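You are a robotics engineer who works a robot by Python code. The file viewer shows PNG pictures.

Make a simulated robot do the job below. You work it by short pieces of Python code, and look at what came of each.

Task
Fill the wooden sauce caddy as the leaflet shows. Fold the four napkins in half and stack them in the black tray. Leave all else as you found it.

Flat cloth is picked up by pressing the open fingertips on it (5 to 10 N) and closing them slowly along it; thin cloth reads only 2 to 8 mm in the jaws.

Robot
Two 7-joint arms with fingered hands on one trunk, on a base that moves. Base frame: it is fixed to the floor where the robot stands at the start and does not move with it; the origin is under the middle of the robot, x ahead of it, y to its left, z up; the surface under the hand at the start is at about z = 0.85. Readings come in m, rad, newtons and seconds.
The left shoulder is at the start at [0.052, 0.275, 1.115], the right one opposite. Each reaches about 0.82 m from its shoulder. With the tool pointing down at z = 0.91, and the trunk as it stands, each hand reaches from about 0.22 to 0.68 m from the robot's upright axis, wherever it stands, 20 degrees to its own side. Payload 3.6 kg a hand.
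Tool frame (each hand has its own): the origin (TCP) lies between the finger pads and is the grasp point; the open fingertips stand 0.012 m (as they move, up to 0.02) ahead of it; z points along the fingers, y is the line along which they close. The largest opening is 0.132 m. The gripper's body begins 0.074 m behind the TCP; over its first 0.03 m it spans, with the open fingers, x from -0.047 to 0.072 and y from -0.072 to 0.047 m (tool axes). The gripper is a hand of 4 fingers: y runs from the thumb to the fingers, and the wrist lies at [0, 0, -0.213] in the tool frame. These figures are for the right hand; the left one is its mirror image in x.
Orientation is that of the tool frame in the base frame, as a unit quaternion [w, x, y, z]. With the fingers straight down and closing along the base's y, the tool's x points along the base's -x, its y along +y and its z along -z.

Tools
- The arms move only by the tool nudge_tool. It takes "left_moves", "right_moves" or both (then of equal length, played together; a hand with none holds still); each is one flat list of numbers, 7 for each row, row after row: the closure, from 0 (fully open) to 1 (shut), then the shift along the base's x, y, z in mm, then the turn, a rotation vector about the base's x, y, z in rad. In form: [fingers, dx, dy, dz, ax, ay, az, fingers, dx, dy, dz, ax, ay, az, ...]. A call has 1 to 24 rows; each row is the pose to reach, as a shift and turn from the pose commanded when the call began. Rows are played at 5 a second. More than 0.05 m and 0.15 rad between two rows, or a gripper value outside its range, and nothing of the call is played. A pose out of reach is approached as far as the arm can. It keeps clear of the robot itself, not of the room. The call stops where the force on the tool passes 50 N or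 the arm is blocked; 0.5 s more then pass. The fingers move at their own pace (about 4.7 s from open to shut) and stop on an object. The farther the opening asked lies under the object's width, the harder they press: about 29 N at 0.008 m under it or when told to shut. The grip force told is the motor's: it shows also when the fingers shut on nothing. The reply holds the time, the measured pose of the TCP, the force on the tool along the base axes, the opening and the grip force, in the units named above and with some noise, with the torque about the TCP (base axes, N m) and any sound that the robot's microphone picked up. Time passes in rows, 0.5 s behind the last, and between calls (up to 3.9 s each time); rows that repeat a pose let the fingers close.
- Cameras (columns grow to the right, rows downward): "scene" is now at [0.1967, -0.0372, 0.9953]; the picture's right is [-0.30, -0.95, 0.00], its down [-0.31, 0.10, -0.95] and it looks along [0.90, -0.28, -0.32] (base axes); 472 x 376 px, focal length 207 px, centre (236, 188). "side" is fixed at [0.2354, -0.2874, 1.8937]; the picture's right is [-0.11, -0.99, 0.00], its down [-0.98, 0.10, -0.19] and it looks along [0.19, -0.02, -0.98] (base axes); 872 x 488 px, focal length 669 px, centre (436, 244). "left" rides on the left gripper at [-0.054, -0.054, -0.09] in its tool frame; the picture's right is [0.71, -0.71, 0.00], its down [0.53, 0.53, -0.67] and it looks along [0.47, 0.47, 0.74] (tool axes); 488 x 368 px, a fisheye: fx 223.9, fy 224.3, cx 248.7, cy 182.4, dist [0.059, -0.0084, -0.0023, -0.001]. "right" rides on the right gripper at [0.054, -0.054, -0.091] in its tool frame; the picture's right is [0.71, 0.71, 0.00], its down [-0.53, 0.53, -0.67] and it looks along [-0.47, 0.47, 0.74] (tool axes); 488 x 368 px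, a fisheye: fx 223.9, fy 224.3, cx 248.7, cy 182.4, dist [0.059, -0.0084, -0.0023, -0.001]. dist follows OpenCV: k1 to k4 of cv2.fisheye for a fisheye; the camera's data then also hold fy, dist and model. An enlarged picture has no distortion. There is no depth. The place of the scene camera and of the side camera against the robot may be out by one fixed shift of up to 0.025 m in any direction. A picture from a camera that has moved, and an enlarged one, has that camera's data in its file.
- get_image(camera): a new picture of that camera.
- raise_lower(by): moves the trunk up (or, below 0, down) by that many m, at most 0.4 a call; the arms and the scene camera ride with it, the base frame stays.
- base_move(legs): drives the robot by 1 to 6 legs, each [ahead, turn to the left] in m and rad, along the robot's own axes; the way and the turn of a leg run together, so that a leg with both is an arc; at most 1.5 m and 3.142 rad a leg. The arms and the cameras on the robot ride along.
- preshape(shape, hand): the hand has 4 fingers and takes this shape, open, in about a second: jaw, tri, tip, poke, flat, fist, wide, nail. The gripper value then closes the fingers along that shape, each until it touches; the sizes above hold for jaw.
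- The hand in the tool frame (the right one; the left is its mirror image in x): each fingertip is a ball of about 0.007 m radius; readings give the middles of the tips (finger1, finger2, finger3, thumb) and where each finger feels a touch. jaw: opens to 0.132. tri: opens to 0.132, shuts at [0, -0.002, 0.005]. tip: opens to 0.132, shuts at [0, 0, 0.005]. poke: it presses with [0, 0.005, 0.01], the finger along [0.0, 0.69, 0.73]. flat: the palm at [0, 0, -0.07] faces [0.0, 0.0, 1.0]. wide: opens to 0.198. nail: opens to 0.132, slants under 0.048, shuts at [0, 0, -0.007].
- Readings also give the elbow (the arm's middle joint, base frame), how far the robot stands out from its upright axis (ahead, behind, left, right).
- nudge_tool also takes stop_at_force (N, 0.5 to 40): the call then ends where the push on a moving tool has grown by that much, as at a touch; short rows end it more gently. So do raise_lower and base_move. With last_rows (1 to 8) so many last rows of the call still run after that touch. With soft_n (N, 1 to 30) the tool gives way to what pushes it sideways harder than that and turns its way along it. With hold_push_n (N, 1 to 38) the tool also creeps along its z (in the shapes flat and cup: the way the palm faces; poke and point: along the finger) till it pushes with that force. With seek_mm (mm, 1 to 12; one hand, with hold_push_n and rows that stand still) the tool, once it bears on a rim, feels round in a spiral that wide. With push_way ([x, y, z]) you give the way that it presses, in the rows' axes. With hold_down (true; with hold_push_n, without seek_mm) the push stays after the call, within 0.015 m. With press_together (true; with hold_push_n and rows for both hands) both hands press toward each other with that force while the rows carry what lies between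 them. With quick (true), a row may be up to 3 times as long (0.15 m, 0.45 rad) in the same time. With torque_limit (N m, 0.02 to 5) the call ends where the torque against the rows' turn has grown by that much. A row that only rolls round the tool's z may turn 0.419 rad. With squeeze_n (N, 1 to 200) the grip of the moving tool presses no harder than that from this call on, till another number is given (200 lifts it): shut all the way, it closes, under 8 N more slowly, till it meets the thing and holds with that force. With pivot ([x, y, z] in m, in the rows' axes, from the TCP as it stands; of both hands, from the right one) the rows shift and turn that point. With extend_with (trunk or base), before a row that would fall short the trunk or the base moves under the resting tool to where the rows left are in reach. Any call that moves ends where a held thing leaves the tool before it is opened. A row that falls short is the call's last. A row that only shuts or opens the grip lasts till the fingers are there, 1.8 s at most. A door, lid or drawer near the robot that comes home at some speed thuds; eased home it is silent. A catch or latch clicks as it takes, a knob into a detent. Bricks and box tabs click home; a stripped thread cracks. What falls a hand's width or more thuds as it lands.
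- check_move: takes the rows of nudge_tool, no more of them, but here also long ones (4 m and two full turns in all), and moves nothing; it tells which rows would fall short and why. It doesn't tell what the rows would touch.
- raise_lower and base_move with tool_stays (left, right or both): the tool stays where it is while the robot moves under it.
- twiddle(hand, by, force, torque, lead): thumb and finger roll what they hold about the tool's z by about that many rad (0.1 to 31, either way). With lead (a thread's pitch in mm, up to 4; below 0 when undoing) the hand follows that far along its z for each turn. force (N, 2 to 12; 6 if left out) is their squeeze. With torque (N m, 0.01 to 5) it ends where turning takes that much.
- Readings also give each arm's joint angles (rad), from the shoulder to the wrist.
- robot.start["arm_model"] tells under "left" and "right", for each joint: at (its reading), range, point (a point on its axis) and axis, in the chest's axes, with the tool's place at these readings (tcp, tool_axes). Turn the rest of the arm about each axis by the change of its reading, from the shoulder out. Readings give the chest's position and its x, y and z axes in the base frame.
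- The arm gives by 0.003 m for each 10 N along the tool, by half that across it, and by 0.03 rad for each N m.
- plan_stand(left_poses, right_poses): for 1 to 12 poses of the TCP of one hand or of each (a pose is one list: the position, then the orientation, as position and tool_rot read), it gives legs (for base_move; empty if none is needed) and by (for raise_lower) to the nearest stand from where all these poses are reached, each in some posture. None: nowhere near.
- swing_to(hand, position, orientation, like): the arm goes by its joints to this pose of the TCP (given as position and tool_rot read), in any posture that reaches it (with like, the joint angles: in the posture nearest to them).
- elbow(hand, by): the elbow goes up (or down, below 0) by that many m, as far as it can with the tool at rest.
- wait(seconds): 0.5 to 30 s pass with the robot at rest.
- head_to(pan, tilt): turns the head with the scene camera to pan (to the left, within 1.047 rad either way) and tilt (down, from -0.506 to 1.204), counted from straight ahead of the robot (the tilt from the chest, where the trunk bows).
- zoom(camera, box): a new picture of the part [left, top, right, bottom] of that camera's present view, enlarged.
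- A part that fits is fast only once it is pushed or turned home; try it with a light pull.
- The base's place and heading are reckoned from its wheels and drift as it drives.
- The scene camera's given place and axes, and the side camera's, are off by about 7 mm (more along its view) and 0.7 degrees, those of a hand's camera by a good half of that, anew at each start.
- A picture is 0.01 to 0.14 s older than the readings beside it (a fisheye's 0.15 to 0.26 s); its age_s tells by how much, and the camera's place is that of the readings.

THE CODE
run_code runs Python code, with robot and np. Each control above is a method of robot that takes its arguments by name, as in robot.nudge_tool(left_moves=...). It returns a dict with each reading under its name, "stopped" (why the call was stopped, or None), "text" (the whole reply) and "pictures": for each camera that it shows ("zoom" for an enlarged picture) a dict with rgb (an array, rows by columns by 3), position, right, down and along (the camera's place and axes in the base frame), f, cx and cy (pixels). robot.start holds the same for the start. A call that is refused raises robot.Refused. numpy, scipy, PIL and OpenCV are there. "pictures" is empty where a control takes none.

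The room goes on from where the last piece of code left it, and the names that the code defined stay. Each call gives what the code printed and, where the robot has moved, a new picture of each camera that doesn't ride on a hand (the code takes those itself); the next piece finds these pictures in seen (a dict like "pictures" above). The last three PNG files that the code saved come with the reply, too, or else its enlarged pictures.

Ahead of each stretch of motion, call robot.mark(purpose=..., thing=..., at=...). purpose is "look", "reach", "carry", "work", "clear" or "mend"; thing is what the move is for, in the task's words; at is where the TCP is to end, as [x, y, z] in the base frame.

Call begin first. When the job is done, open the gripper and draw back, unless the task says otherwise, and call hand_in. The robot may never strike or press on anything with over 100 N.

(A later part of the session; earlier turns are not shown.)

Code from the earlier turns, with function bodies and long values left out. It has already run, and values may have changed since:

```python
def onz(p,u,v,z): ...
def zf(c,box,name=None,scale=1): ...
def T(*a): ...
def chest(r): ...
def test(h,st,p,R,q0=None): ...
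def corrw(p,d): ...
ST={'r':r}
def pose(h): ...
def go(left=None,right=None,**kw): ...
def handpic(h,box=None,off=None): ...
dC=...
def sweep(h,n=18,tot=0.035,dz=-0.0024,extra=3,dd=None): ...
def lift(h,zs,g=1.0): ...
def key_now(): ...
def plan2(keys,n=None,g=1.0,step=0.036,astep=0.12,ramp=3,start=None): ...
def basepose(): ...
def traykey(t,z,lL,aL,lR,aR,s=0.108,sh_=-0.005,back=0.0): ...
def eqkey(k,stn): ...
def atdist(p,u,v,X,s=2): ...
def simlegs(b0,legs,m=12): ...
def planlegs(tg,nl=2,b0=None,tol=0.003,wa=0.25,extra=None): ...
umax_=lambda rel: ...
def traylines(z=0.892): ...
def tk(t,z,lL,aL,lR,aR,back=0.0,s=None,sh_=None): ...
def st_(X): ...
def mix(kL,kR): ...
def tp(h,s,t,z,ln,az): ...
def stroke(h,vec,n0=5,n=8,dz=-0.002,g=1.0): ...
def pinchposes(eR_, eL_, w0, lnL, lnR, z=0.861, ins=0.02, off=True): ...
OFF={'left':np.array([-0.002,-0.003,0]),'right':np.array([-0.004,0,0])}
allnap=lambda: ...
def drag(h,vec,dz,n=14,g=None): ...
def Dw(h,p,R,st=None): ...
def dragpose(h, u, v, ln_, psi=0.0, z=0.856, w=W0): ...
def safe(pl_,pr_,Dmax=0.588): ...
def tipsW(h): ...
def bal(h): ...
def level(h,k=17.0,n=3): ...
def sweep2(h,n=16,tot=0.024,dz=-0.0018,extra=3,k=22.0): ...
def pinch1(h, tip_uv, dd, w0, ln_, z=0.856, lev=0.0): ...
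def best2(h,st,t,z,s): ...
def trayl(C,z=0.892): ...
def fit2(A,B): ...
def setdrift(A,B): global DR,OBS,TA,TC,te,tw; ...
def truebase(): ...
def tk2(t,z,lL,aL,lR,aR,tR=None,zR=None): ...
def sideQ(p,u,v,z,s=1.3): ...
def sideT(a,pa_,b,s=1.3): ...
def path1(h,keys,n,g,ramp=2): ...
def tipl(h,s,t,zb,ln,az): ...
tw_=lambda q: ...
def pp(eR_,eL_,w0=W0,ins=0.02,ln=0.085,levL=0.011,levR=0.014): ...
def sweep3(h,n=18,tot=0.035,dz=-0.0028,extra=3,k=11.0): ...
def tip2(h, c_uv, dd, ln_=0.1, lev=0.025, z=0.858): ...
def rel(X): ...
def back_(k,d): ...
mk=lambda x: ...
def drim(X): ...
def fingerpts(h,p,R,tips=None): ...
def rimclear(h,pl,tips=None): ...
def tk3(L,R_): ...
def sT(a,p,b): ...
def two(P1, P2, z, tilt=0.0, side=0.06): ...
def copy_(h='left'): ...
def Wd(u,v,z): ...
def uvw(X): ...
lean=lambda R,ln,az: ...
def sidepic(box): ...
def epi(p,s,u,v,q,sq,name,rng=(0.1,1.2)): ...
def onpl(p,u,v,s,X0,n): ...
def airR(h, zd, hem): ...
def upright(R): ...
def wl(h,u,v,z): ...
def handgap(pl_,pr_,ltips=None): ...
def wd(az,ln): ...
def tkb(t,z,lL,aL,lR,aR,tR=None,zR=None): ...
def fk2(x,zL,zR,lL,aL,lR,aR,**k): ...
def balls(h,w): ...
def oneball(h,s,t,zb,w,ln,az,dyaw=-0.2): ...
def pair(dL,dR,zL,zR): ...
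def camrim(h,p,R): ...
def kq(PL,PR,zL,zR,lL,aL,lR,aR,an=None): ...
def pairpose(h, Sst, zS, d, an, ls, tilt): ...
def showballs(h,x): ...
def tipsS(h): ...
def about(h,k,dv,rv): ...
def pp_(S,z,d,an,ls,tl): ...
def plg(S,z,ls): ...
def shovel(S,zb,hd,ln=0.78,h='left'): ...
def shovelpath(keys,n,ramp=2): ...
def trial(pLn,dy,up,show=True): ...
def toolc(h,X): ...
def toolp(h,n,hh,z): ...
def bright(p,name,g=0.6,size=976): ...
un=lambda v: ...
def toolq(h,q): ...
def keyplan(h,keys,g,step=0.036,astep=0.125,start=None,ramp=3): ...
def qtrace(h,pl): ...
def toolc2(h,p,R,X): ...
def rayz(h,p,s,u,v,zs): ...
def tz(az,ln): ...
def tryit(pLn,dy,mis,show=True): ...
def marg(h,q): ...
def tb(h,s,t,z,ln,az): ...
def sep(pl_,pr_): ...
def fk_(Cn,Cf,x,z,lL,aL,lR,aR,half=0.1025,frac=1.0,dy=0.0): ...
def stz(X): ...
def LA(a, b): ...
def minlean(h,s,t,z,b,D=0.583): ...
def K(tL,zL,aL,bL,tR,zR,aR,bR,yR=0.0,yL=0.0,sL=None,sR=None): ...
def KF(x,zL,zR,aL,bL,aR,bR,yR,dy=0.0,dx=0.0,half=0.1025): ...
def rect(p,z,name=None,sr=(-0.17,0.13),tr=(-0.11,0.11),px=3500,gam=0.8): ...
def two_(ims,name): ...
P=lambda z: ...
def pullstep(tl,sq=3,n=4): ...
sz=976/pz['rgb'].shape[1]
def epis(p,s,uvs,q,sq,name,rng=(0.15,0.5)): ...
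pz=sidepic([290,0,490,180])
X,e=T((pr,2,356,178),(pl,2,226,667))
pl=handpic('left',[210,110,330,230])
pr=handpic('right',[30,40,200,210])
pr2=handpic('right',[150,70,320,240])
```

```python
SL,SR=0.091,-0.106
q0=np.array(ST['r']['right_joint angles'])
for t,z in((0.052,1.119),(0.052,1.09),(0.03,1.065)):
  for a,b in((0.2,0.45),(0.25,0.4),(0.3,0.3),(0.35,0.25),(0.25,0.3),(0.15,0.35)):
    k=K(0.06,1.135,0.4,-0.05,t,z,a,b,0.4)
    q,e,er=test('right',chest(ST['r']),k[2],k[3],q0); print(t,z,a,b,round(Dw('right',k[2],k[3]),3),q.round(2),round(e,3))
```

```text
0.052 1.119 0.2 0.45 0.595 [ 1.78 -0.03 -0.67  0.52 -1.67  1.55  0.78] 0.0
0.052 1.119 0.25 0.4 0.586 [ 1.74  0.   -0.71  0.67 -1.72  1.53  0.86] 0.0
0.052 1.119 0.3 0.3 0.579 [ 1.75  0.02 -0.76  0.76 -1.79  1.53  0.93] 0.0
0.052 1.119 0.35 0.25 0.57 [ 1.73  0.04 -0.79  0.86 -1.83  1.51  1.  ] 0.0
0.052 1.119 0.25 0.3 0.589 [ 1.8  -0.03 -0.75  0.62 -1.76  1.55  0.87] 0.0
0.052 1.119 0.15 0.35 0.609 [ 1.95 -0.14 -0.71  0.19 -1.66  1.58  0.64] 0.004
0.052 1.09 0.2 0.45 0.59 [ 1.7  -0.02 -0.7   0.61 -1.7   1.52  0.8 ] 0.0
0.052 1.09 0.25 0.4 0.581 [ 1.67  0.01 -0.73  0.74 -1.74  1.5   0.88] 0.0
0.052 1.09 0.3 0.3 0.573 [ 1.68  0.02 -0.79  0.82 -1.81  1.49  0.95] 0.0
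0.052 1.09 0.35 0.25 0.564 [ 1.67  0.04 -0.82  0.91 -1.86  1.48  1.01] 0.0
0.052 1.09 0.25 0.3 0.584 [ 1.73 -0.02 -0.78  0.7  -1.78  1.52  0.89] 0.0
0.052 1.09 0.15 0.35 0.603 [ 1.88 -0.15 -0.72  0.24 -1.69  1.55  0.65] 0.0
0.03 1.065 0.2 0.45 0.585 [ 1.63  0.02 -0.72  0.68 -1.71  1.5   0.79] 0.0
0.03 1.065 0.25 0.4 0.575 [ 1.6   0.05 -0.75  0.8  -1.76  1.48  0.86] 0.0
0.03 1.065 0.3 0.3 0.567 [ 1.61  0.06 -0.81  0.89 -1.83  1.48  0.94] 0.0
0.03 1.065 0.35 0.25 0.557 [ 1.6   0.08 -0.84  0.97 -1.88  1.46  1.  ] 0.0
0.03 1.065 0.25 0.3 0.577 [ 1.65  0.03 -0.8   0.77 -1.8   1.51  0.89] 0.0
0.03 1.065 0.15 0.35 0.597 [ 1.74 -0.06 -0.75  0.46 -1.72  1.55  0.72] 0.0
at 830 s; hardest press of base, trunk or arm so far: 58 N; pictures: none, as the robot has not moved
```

```python
pl_,pr_=plan2([K(0.060,1.132,0.39,-0.05,0.052,1.116,0.34,0.46,0.4)],step=0.008,astep=0.08)
print(len(pl_),sep(pl_,pr_),qtrace('right',pr_).round(2)[-1])
if safe(pl_,pr_):
    robot.mark(purpose='carry',thing='green napkin',at=list(map(float,pl_[-1][1])))
    r=go(pl_,pr_)
```

```text
8 [0.206 0.205 0.204 0.202 0.201 0.199 0.198 0.198] [ 1.63  0.07 -0.7   0.9  -1.76  1.45  0.95  0.    0.  ]
left Dmax 0.58 q2min 0.64 clear [0.319 0.307 0.375 0.226] g 1.0 1.0
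right Dmax 0.565 q2min 0.07 clear [0.184 0.157 0.237 0.213] g 1.0 1.0
every row is in reach
left t 831.8 pos [0.834, -0.1325, 1.1345] zdir [ 0.379  0.067 -0.923] yaw -0.454 F [-0.8, -0.3, 0.2] w 0.0083 grip 24.8 q [1.95, 0.642, -1.878, 0.742, -1.22, 1.309, -1.412]
right t 831.8 pos [0.6475, -0.2035, 1.1219] zdir [ 0.186  0.514 -0.838] yaw 1.437 F [0.2, 0.1, -0.8] w 0.0 grip 25.3 q [1.627, 0.084, -0.705, 0.923, -1.754, 1.45, 0.958]
left joints allow a turn about the tool's z of: [1.571, -4.538]
right joints allow a turn about the tool's z of: [2.094, -3.84]
hardest press of base, trunk or arm so far: 58 N
stops so far: 2
at 832 s; hardest press of base, trunk or arm so far: 58 N; pictures: scene, side
```

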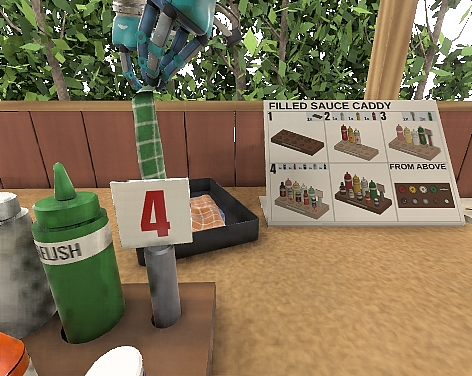

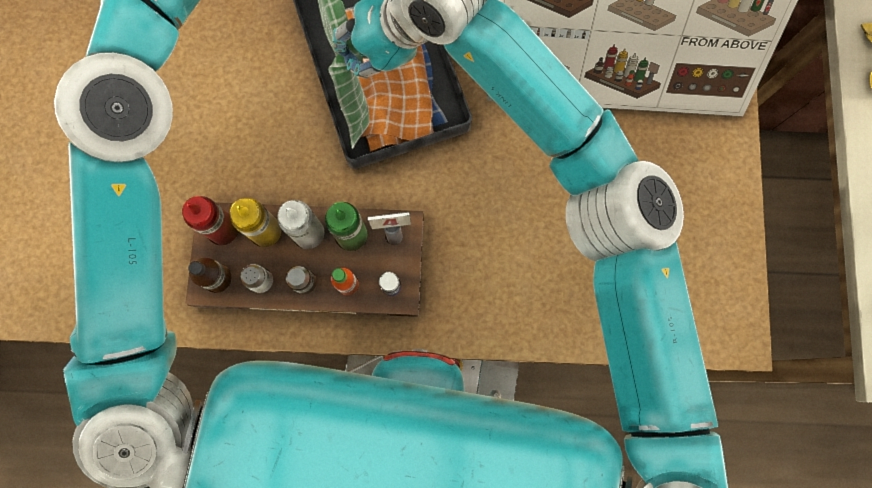

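```python
pl=handpic('left',[220,20,470,230]); bright(pl,'a.png',0.6)
pr=handpic('right',[60,0,340,220]); bright(pr,'c.png',0.6)
pz=sidepic([290,0,490,180]); bright(pz,'b.png',0.8,976)
ps=corrw(zf('scene',[60,0,300,260]),dC)
```

```text
at 832 s; hardest press of base, trunk or arm so far: 58 N; pictures: a.png, c.png, b.png
```

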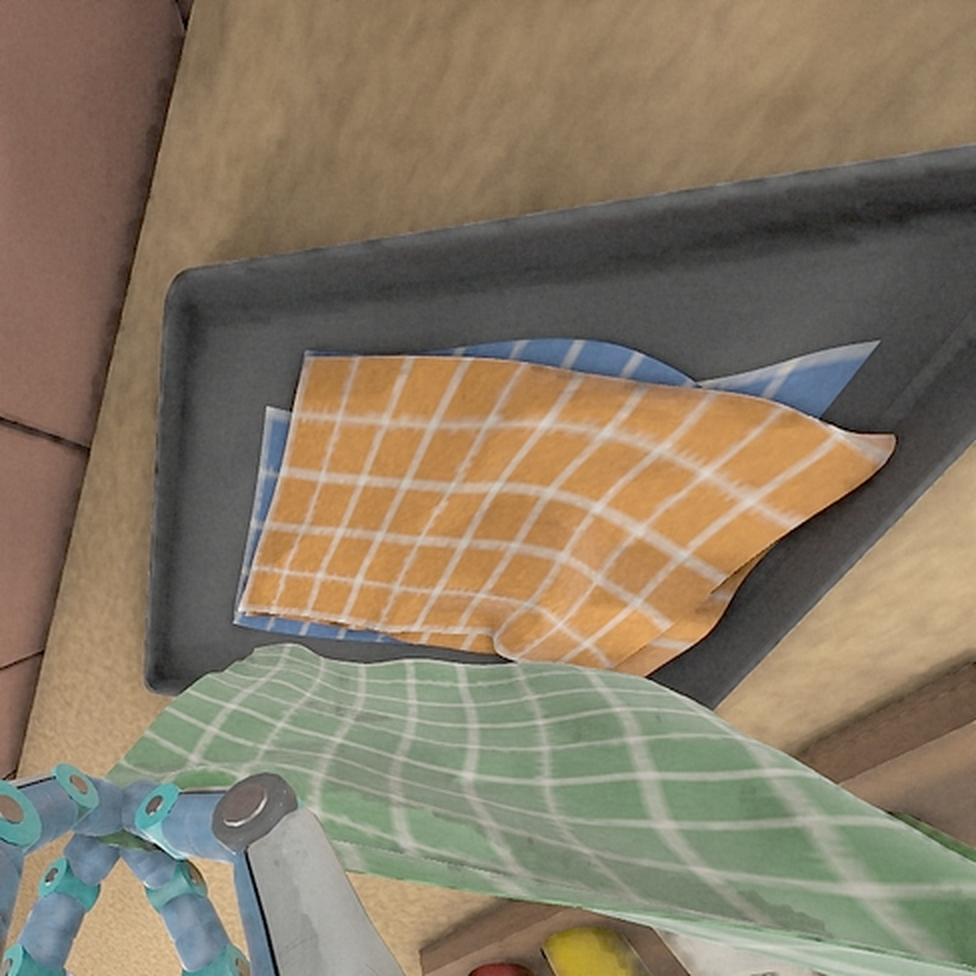

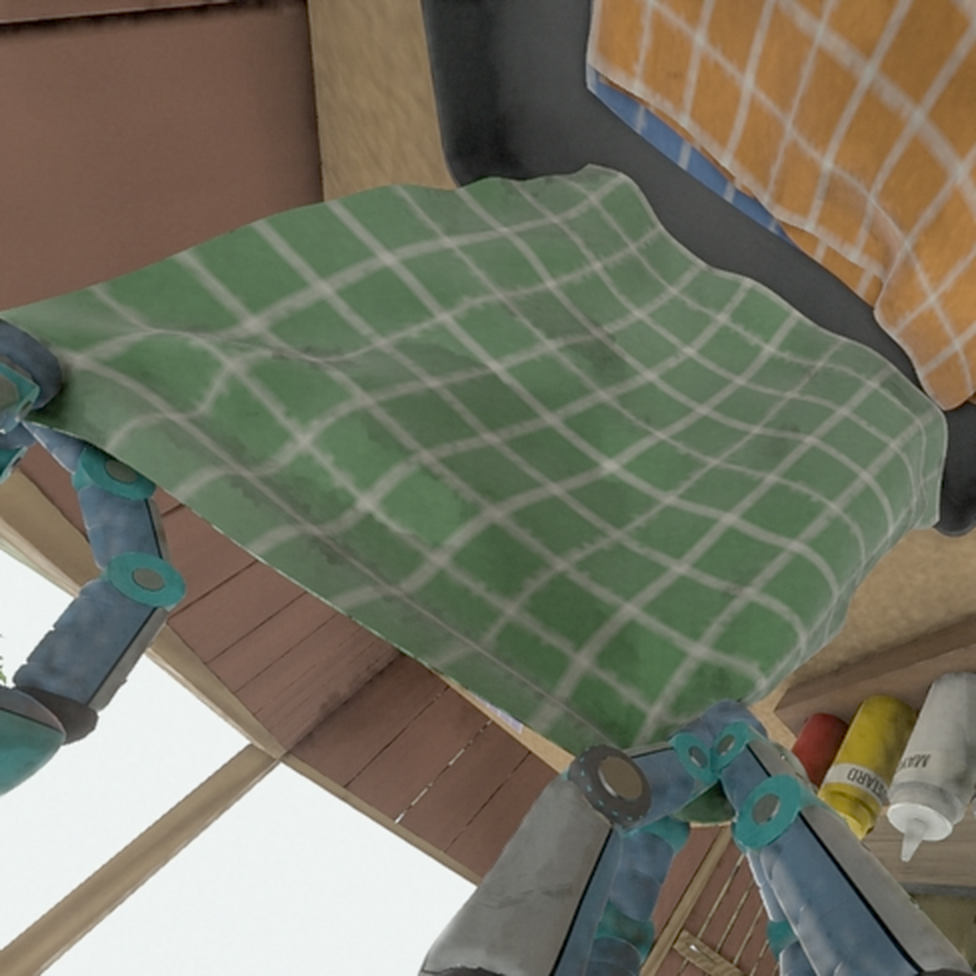

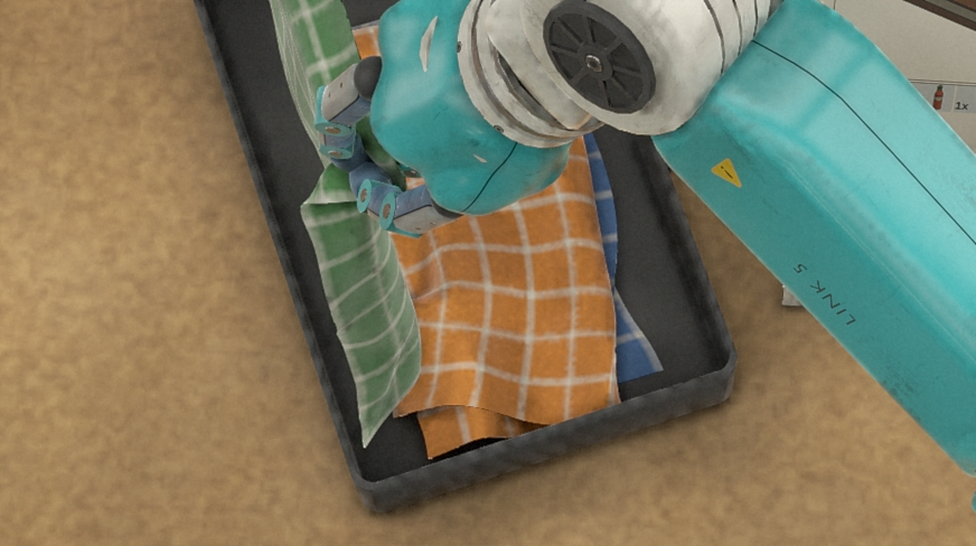

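```python
X,e=T((pr,2,938,525),(pz,sz,364,448)); print('near corner',stz(X),e)
X,e=T((pr,2,946,418),(pz,sz,420,372)); print('bend',stz(X),e)
X,e=T((pr,2,590,164),(pl,2,262,646)); print('far corner',stz(X),e)
for a,b in(((624,175),(296,645)),((752,280),(414,659)),((803,316),(466,660)),((845,341),(520,661))):
    X,e=T((pr,2,*a),(pl,2,*b)); print('hem',stz(X),e)
X,e=T((pr,2,875,313),(pl,2,495,640)); print('orange bulge',stz(X),e)
print(stz(pose('left')[0]+OFF['left']),stz(pose('right')[0]+OFF['right']))
```

```text
near corner [-0.143  0.091  0.911] [1.9 1.9]
bend [-0.115  0.053  0.912] [1.6 1.6]
far corner [0.082 0.059 0.895] [2.2 2.2]
hem [0.06  0.054 0.901] [0.8 0.8]
hem [-0.01   0.055  0.907] [1.5 1.5]
hem [-0.036  0.054  0.907] [2.5 2.5]
hem [-0.059  0.05   0.913] [2. 2.]
orange bulge [-0.058  0.05   0.87 ] [5. 5.]
[0.091 0.06  1.134] [-0.109  0.049  1.122]
at 832 s; hardest press of base, trunk or arm so far: 58 N; pictures: none, as the robot has not moved
```

```python
SL,SR=0.097,-0.099
for t,z,b in((0.054,1.105,-0.05),(0.032,1.085,-0.12),(-0.022,1.041,-0.28),(-0.064,0.999,-0.38)): print(minlean('left',SL,t,z,b))
pl_,pr_=plan2([K(0.054,1.105,0.38,-0.05,0.045,1.082,0.32,0.42,0.4),K(0.032,1.086,0.41,-0.12,0.022,1.063,0.28,0.33,0.42)],step=0.013,astep=0.08)
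print(len(pl_),sep(pl_,pr_),qtrace('right',pr_).round(2)[-1])
if safe(pl_,pr_):
    robot.mark(purpose='work',thing='green napkin',at=list(map(float,pl_[-1][1])))
    r=go(pl_,pr_)
    pl=handpic('left',[220,20,470,230]); bright(pl,'a.png',0.6)
    pr=handpic('right',[60,0,340,220]); bright(pr,'c.png',0.6)
    pz=sidepic([290,0,490,180]); bright(pz,'b.png',0.8,976)
```

```text
(np.float64(0.4), np.float64(0.62), np.float64(0.0))
(np.float64(0.4), np.float64(0.6), np.float64(0.0))
(np.float64(0.44), np.float64(0.53), np.float64(0.0))
(np.float64(0.54), np.float64(0.45), np.float64(0.0))
8 [0.199 0.199 0.198 0.198 0.197 0.198 0.198 0.198] [ 1.62  0.05 -0.79  0.79 -1.8   1.47  0.85  0.    0.  ]
left Dmax 0.584 q2min 0.6 clear [0.307 0.301 0.364 0.202] g 1.0 1.0
right Dmax 0.576 q2min 0.05 clear [0.171 0.145 0.248 0.194] g 1.0 1.0
every row is in reach
left t 834.3 pos [0.8455, -0.1588, 1.0893] zdir [ 0.417  0.002 -0.909] yaw -0.453 F [-0.2, 0.3, 0.1] w 0.0083 grip 25.3 q [1.876, 0.614, -1.866, 0.77, -1.244, 1.164, -1.346]
right t 834.3 pos [0.6634, -0.2295, 1.0695] zdir [ 0.175  0.383 -0.907] yaw 1.462 F [-0.3, -0.2, -0.4] w 0.0 grip 24.9 q [1.621, 0.056, -0.796, 0.803, -1.791, 1.468, 0.859]
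left joints allow a turn about the tool's z of: [1.571, -4.538]
right joints allow a turn about the tool's z of: [2.094, -3.84]
hardest press of base, trunk or arm so far: 58 N
stops so far: 2
at 835 s; hardest press of base, trunk or arm so far: 58 N; pictures: scene, side, a.png, c.png, b.png
```

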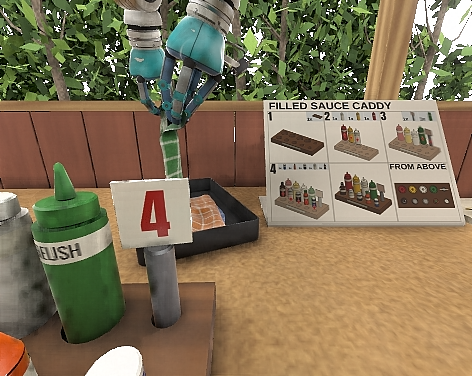

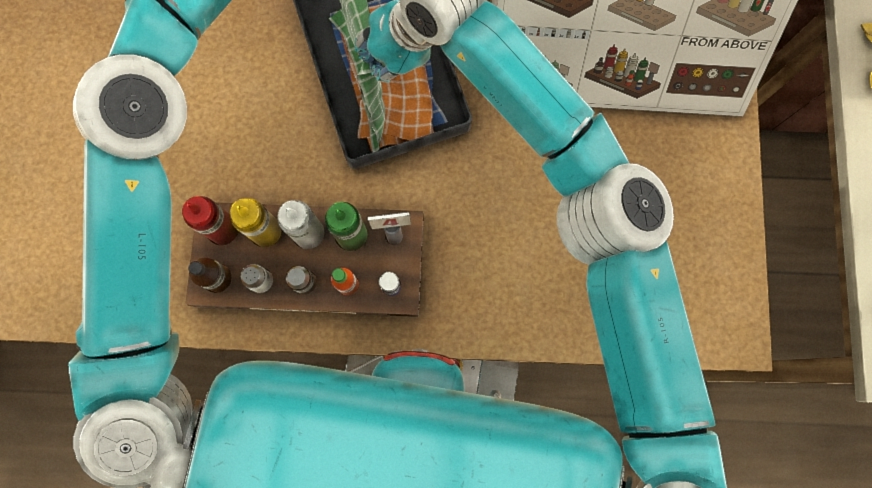

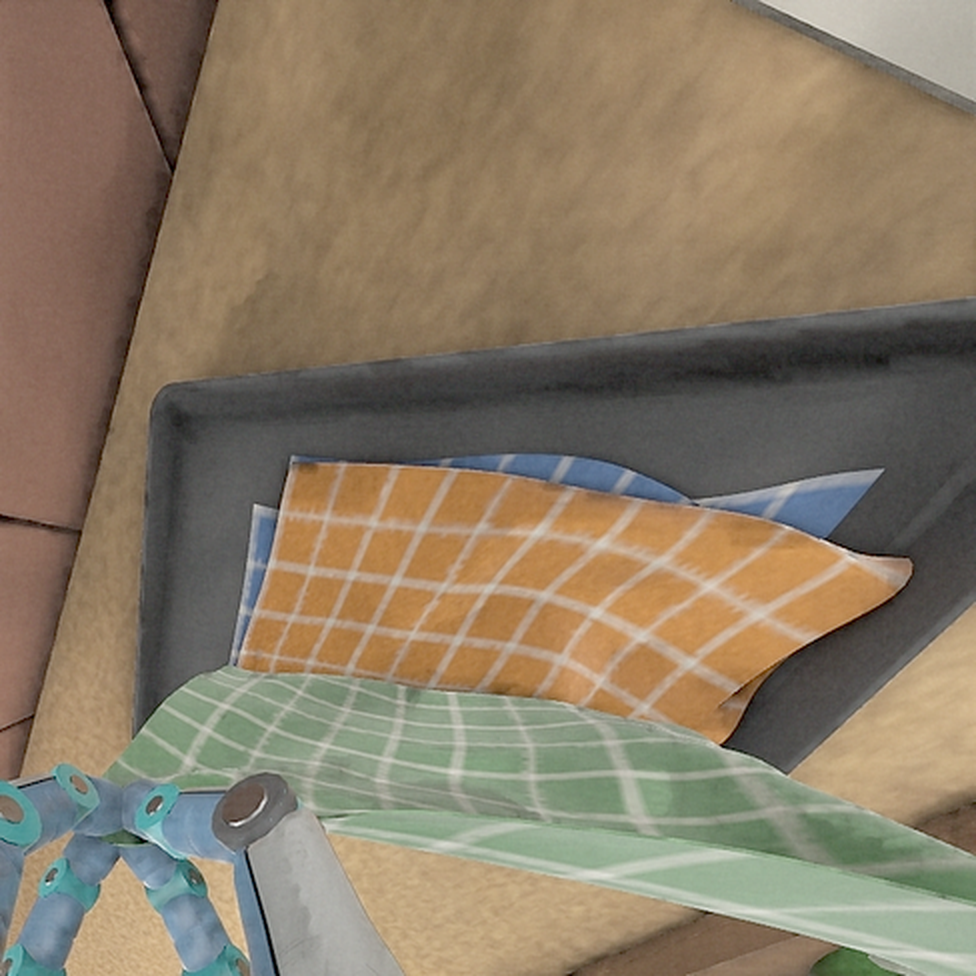

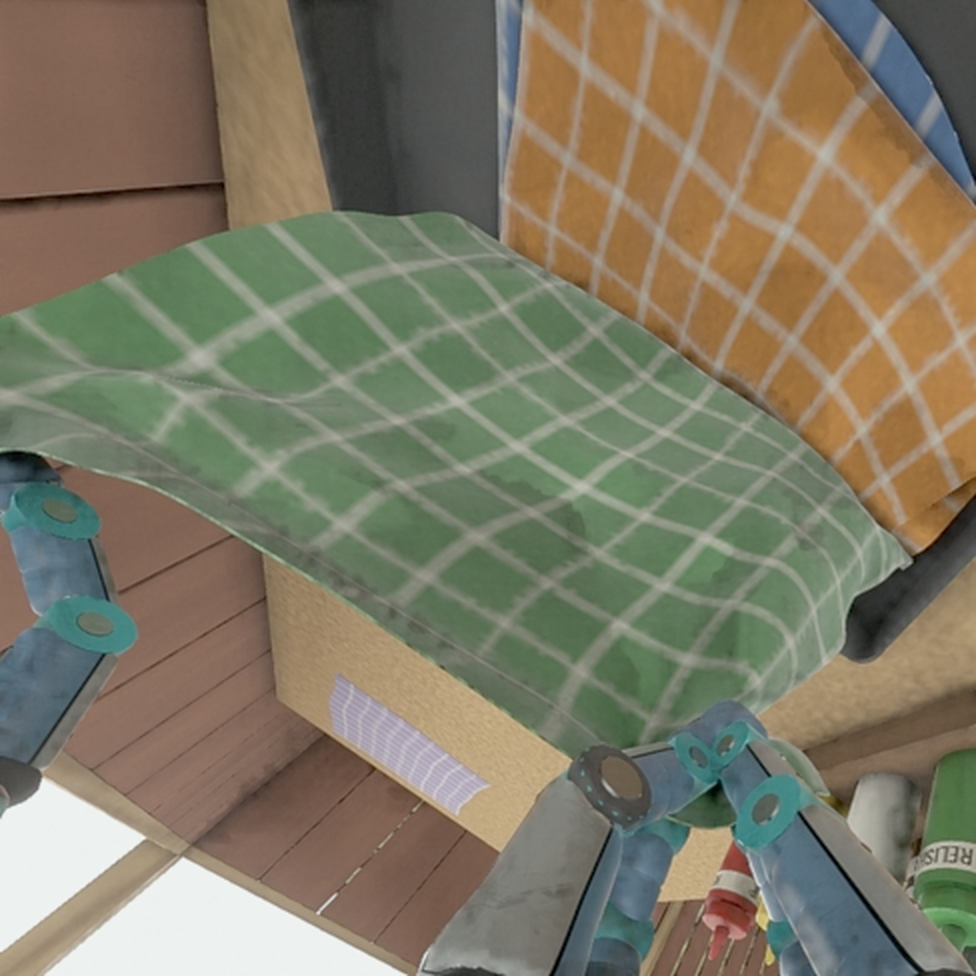

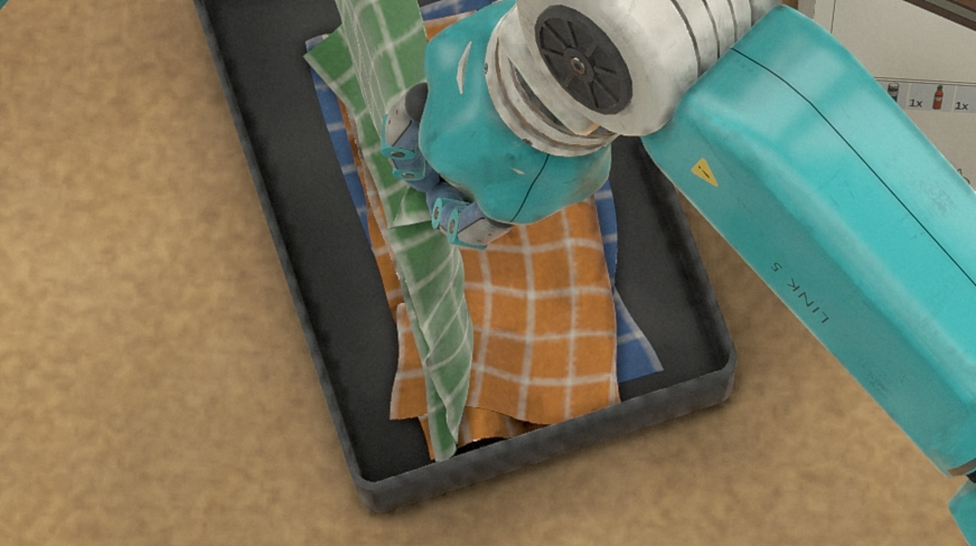

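```python
pz=sidepic([330,60,440,170]); bright(pz,'b.png',0.7,1200)
pr=handpic('right',[240,60,350,170]); bright(pr,'c.png',0.6)
pz2=sidepic([290,0,490,180]); print(stz(onz(pz2,304/sz,57/sz,0.866)),stz(onz(pz2,440/sz,461/sz,0.868)),stz(onz(pz2,400/sz,280/sz,0.872)))
```

```text
[0.095 0.055 0.866] [-0.148  0.056  0.868] [-0.048  0.045  0.872]
at 835 s; hardest press of base, trunk or arm so far: 58 N; pictures: b.png, c.png
```

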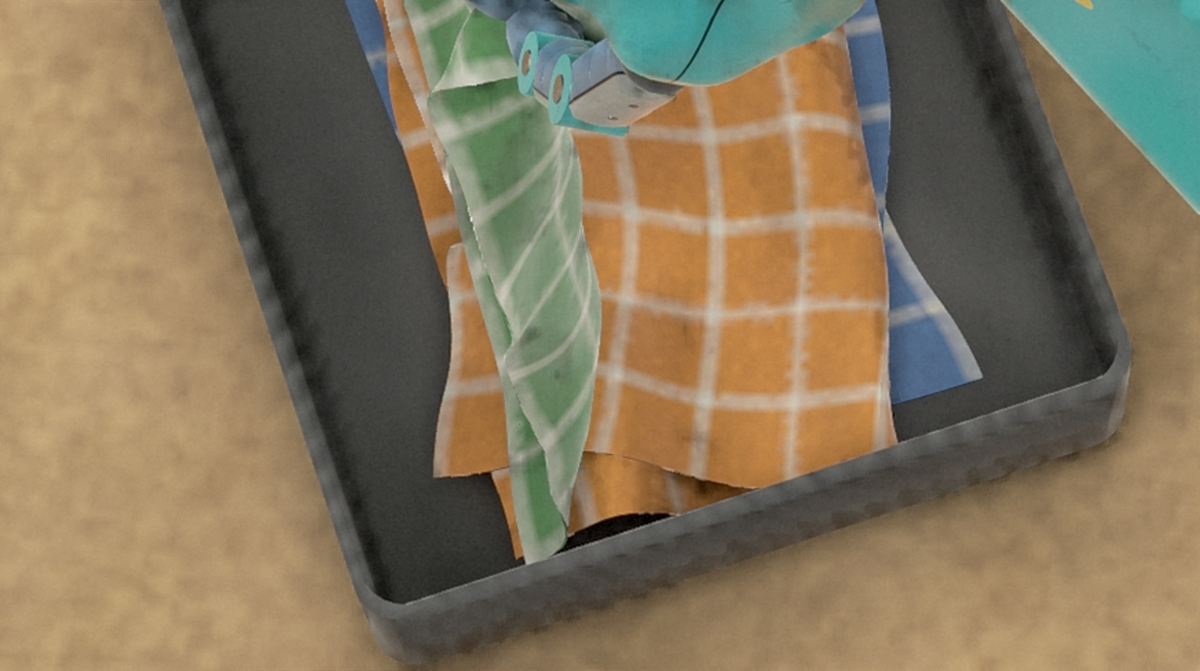

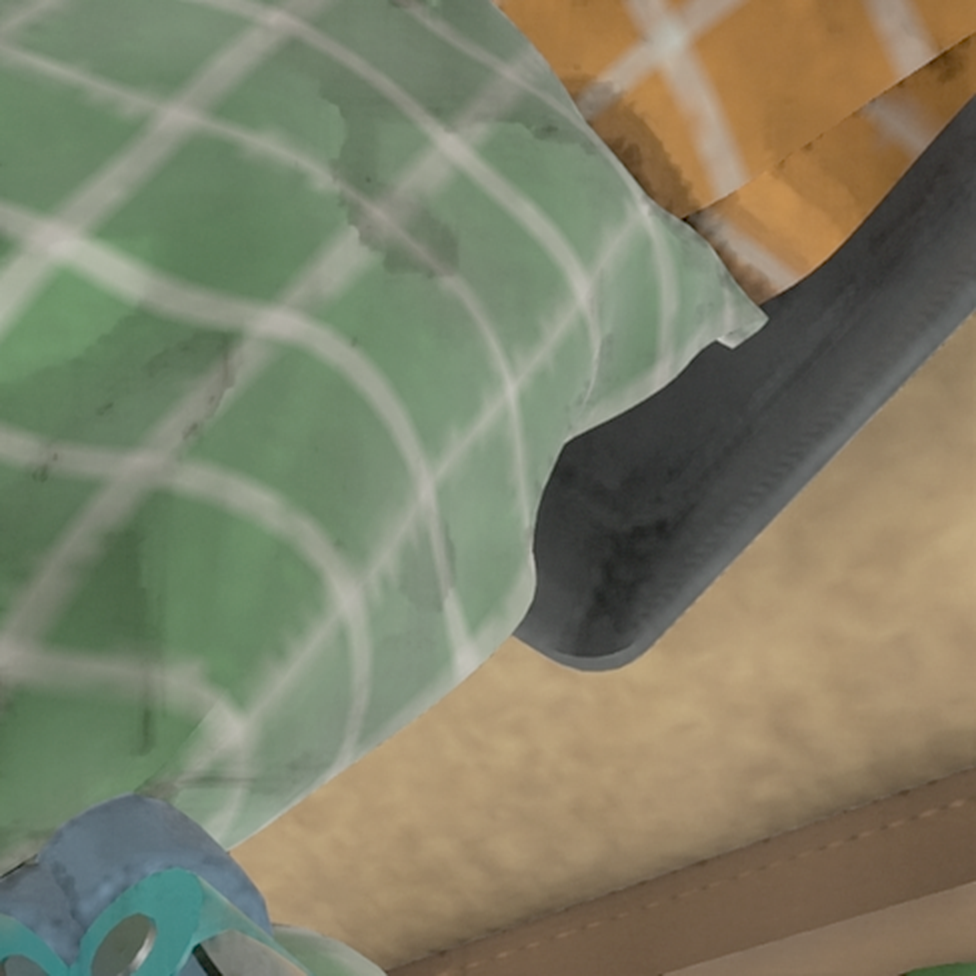

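```python
pl_,pr_=plan2([K(-0.020,1.042,0.45,-0.28,-0.033,1.020,0.16,0.08,0.5,sL=0.092,sR=-0.105)],step=0.016,astep=0.08)
print(len(pl_),sep(pl_,pr_),qtrace('right',pr_).round(2)[:,1])
if safe(pl_,pr_):
    robot.mark(purpose='work',thing='green napkin',at=list(map(float,pl_[-1][1])))
    r=go(pl_,pr_)
    pl=handpic('left',[220,20,470,230]); bright(pl,'a.png',0.6)
    pr=handpic('right',[60,0,400,240]); bright(pr,'c.png',0.6)
    pz=sidepic([290,0,490,180]); bright(pz,'b.png',0.8,1200)
```

```text
7 [0.197 0.197 0.197 0.198 0.198 0.199 0.199] [ 0.05  0.05  0.04  0.03  0.01  0.   -0.01]
left Dmax 0.578 q2min 0.56 clear [0.28  0.296 0.355 0.178] g 1.0 1.0
right Dmax 0.592 q2min -0.01 clear [0.17  0.148 0.254 0.182] g 1.0 1.0
every row is in reach
at 835 s; hardest press of base, trunk or arm so far: 58 N; pictures: scene, side
```

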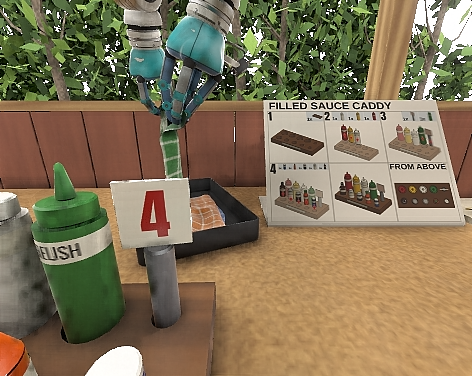

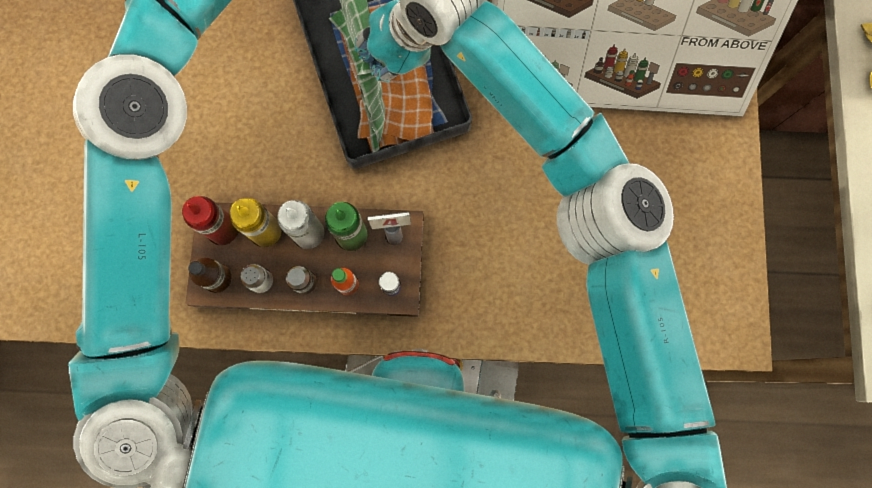

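```python
pl_,pr_=plan2([K(-0.020,1.042,0.45,-0.28,-0.033,1.020,0.27,0.08,0.5,sL=0.092,sR=-0.105)],step=0.016,astep=0.08)
print(len(pl_),sep(pl_,pr_),qtrace('right',pr_).round(2)[:,1])
if safe(pl_,pr_):
    robot.mark(purpose='work',thing='green napkin',at=list(map(float,pl_[-1][1])))
    r=go(pl_,pr_)
    pl=handpic('left',[220,20,470,230]); bright(pl,'a.png',0.6)
    pr=handpic('right',[60,0,400,240]); bright(pr,'c.png',0.6)
    pz=sidepic([290,0,490,180]); bright(pz,'b.png',0.8,1200)
```

```text
7 [0.197 0.197 0.197 0.198 0.198 0.199 0.199] [0.06 0.06 0.07 0.08 0.09 0.1  0.1 ]
left Dmax 0.578 q2min 0.56 clear [0.28  0.296 0.355 0.178] g 1.0 1.0
right Dmax 0.575 q2min 0.06 clear [0.161 0.146 0.254 0.184] g 1.0 1.0
every row is in reach
left t 836.8 pos [0.8562, -0.2086, 1.0444] zdir [ 0.483 -0.133 -0.866] yaw -0.468 F [-0.5, 0.3, 0.6] w 0.0083 grip 25.6 q [1.796, 0.565, -1.84, 0.798, -1.283, 0.944, -1.257]
right t 836.8 pos [0.6724, -0.2819, 1.0259] zdir [ 0.231  0.148 -0.962] yaw 1.56 F [-0.3, 0.1, -0.1] w 0.0 grip 25.4 q [1.592, 0.105, -0.949, 0.876, -1.899, 1.51, 0.799]
left joints allow a turn about the tool's z of: [1.745, -4.538]
right joints allow a turn about the tool's z of: [2.269, -3.84]
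hardest press of base, trunk or arm so far: 58 N
stops so far: 2
at 837 s; hardest press of base, trunk or arm so far: 58 N; pictures: scene, side, a.png, c.png, b.png
```

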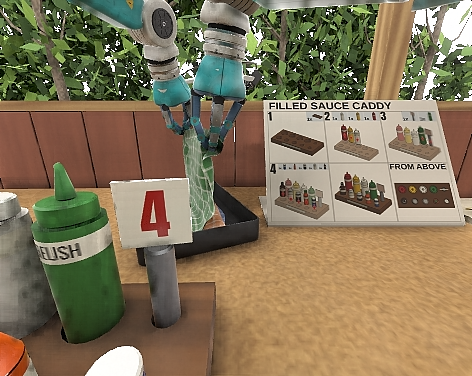

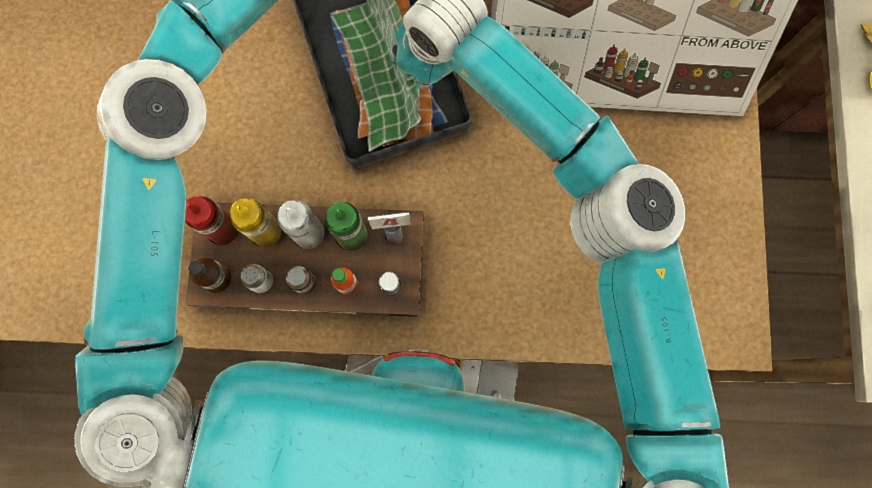

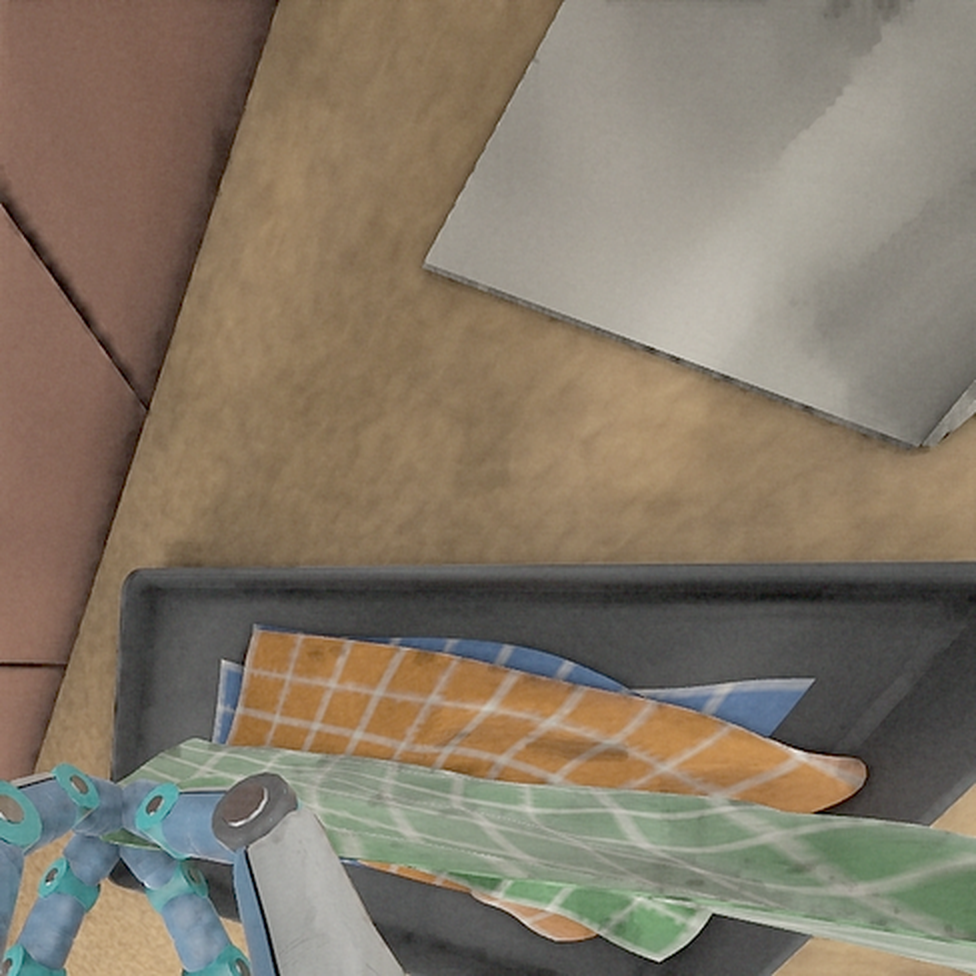

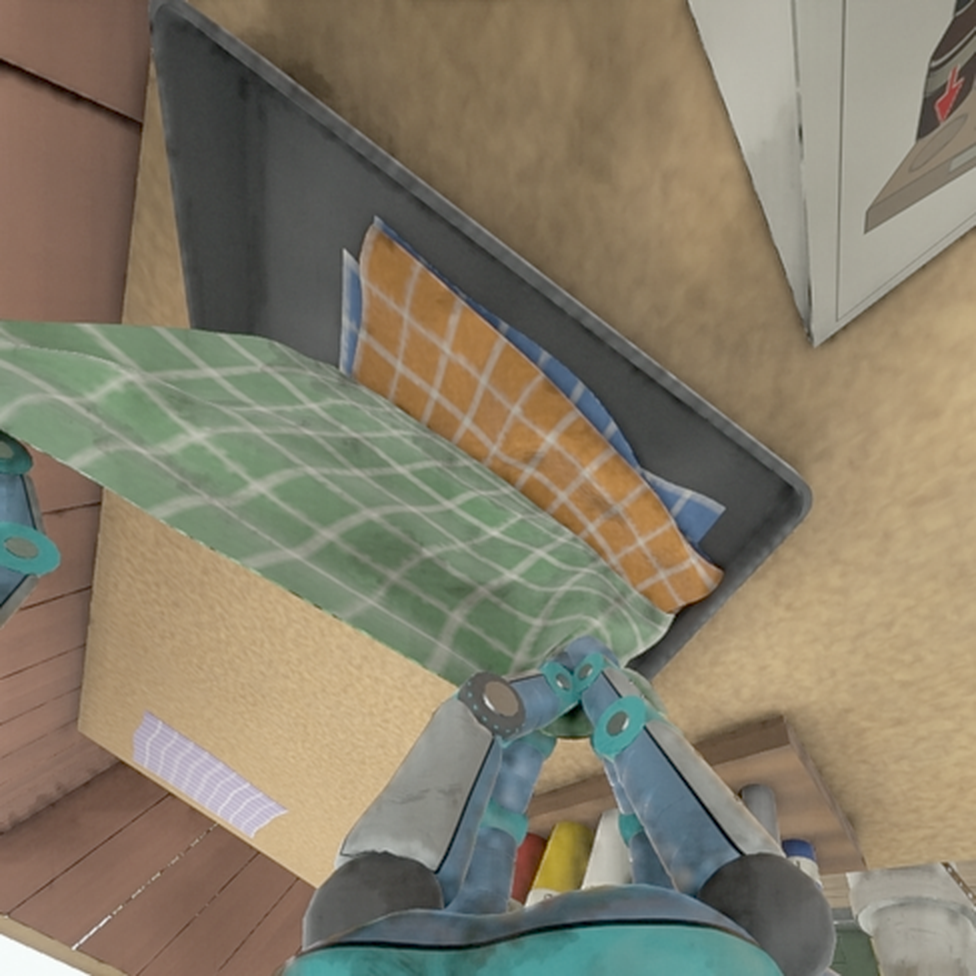

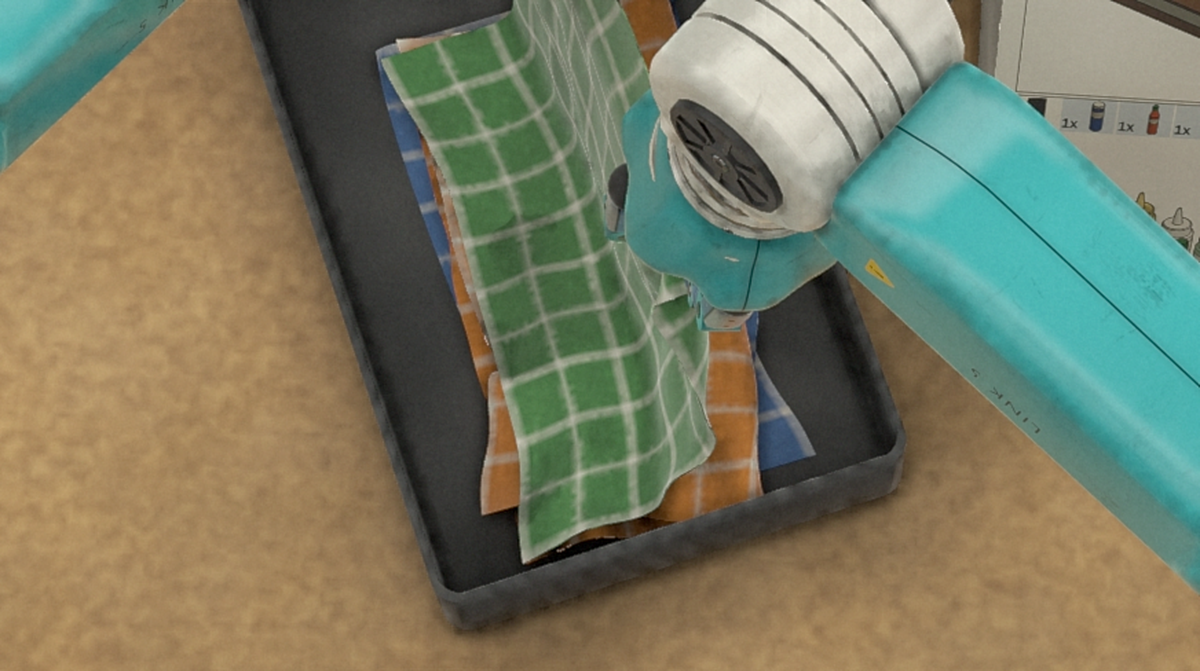

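```python
print(minlean('left',0.087,-0.062,1.0,-0.38))
pl_,pr_=plan2([K(-0.062,1.0,0.51,-0.38,-0.074,0.979,0.19,0.0,0.5,sL=0.087,sR=-0.111)],step=0.016,astep=0.08)
print(len(pl_),sep(pl_,pr_),qtrace('right',pr_).round(2)[:,1])
if safe(pl_,pr_):
    robot.mark(purpose='work',thing='green napkin',at=list(map(float,pl_[-1][1])))
    r=go(pl_,pr_)
    pl=handpic('left',[220,60,470,270]); bright(pl,'a.png',0.6)
    ps=corrw(zf('scene',[150,130,290,270]),dC); bright(ps,'c.png',0.7)
    pz=sidepic([290,0,490,180]); bright(pz,'b.png',0.8,1200)
```

```text
(np.float64(0.48), np.float64(0.47), np.float64(0.0))
6 [0.199 0.199 0.199 0.199 0.199 0.199] [0.1 0.1 0.1 0.1 0.1 0.1]
left Dmax 0.578 q2min 0.48 clear [0.246 0.294 0.347 0.149] g 1.0 1.0
right Dmax 0.576 q2min 0.1 clear [0.161 0.146 0.26  0.174] g 1.0 1.0
every row is in reach
left t 838.9 pos [0.8628, -0.2506, 1.0015] zdir [ 0.56  -0.21  -0.802] yaw -0.473 F [-0.9, 0.0, 0.4] w 0.0083 grip 25.3 q [1.745, 0.483, -1.913, 0.803, -1.333, 0.724, -1.127]
right t 838.9 pos [0.6793, -0.3228, 0.9861] zdir [ 0.182  0.052 -0.982] yaw 1.569 F [-0.3, 0.1, -0.1] w 0.0 grip 24.6 q [1.557, 0.108, -1.007, 0.796, -1.913, 1.527, 0.719]
left joints allow a turn about the tool's z of: [1.745, -4.363]
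right joints allow a turn about the tool's z of: [2.269, -3.665]
hardest press of base, trunk or arm so far: 58 N
stops so far: 2
at 839 s; hardest press of base, trunk or arm so far: 58 N; pictures: scene, side, a.png, c.png, b.png
```

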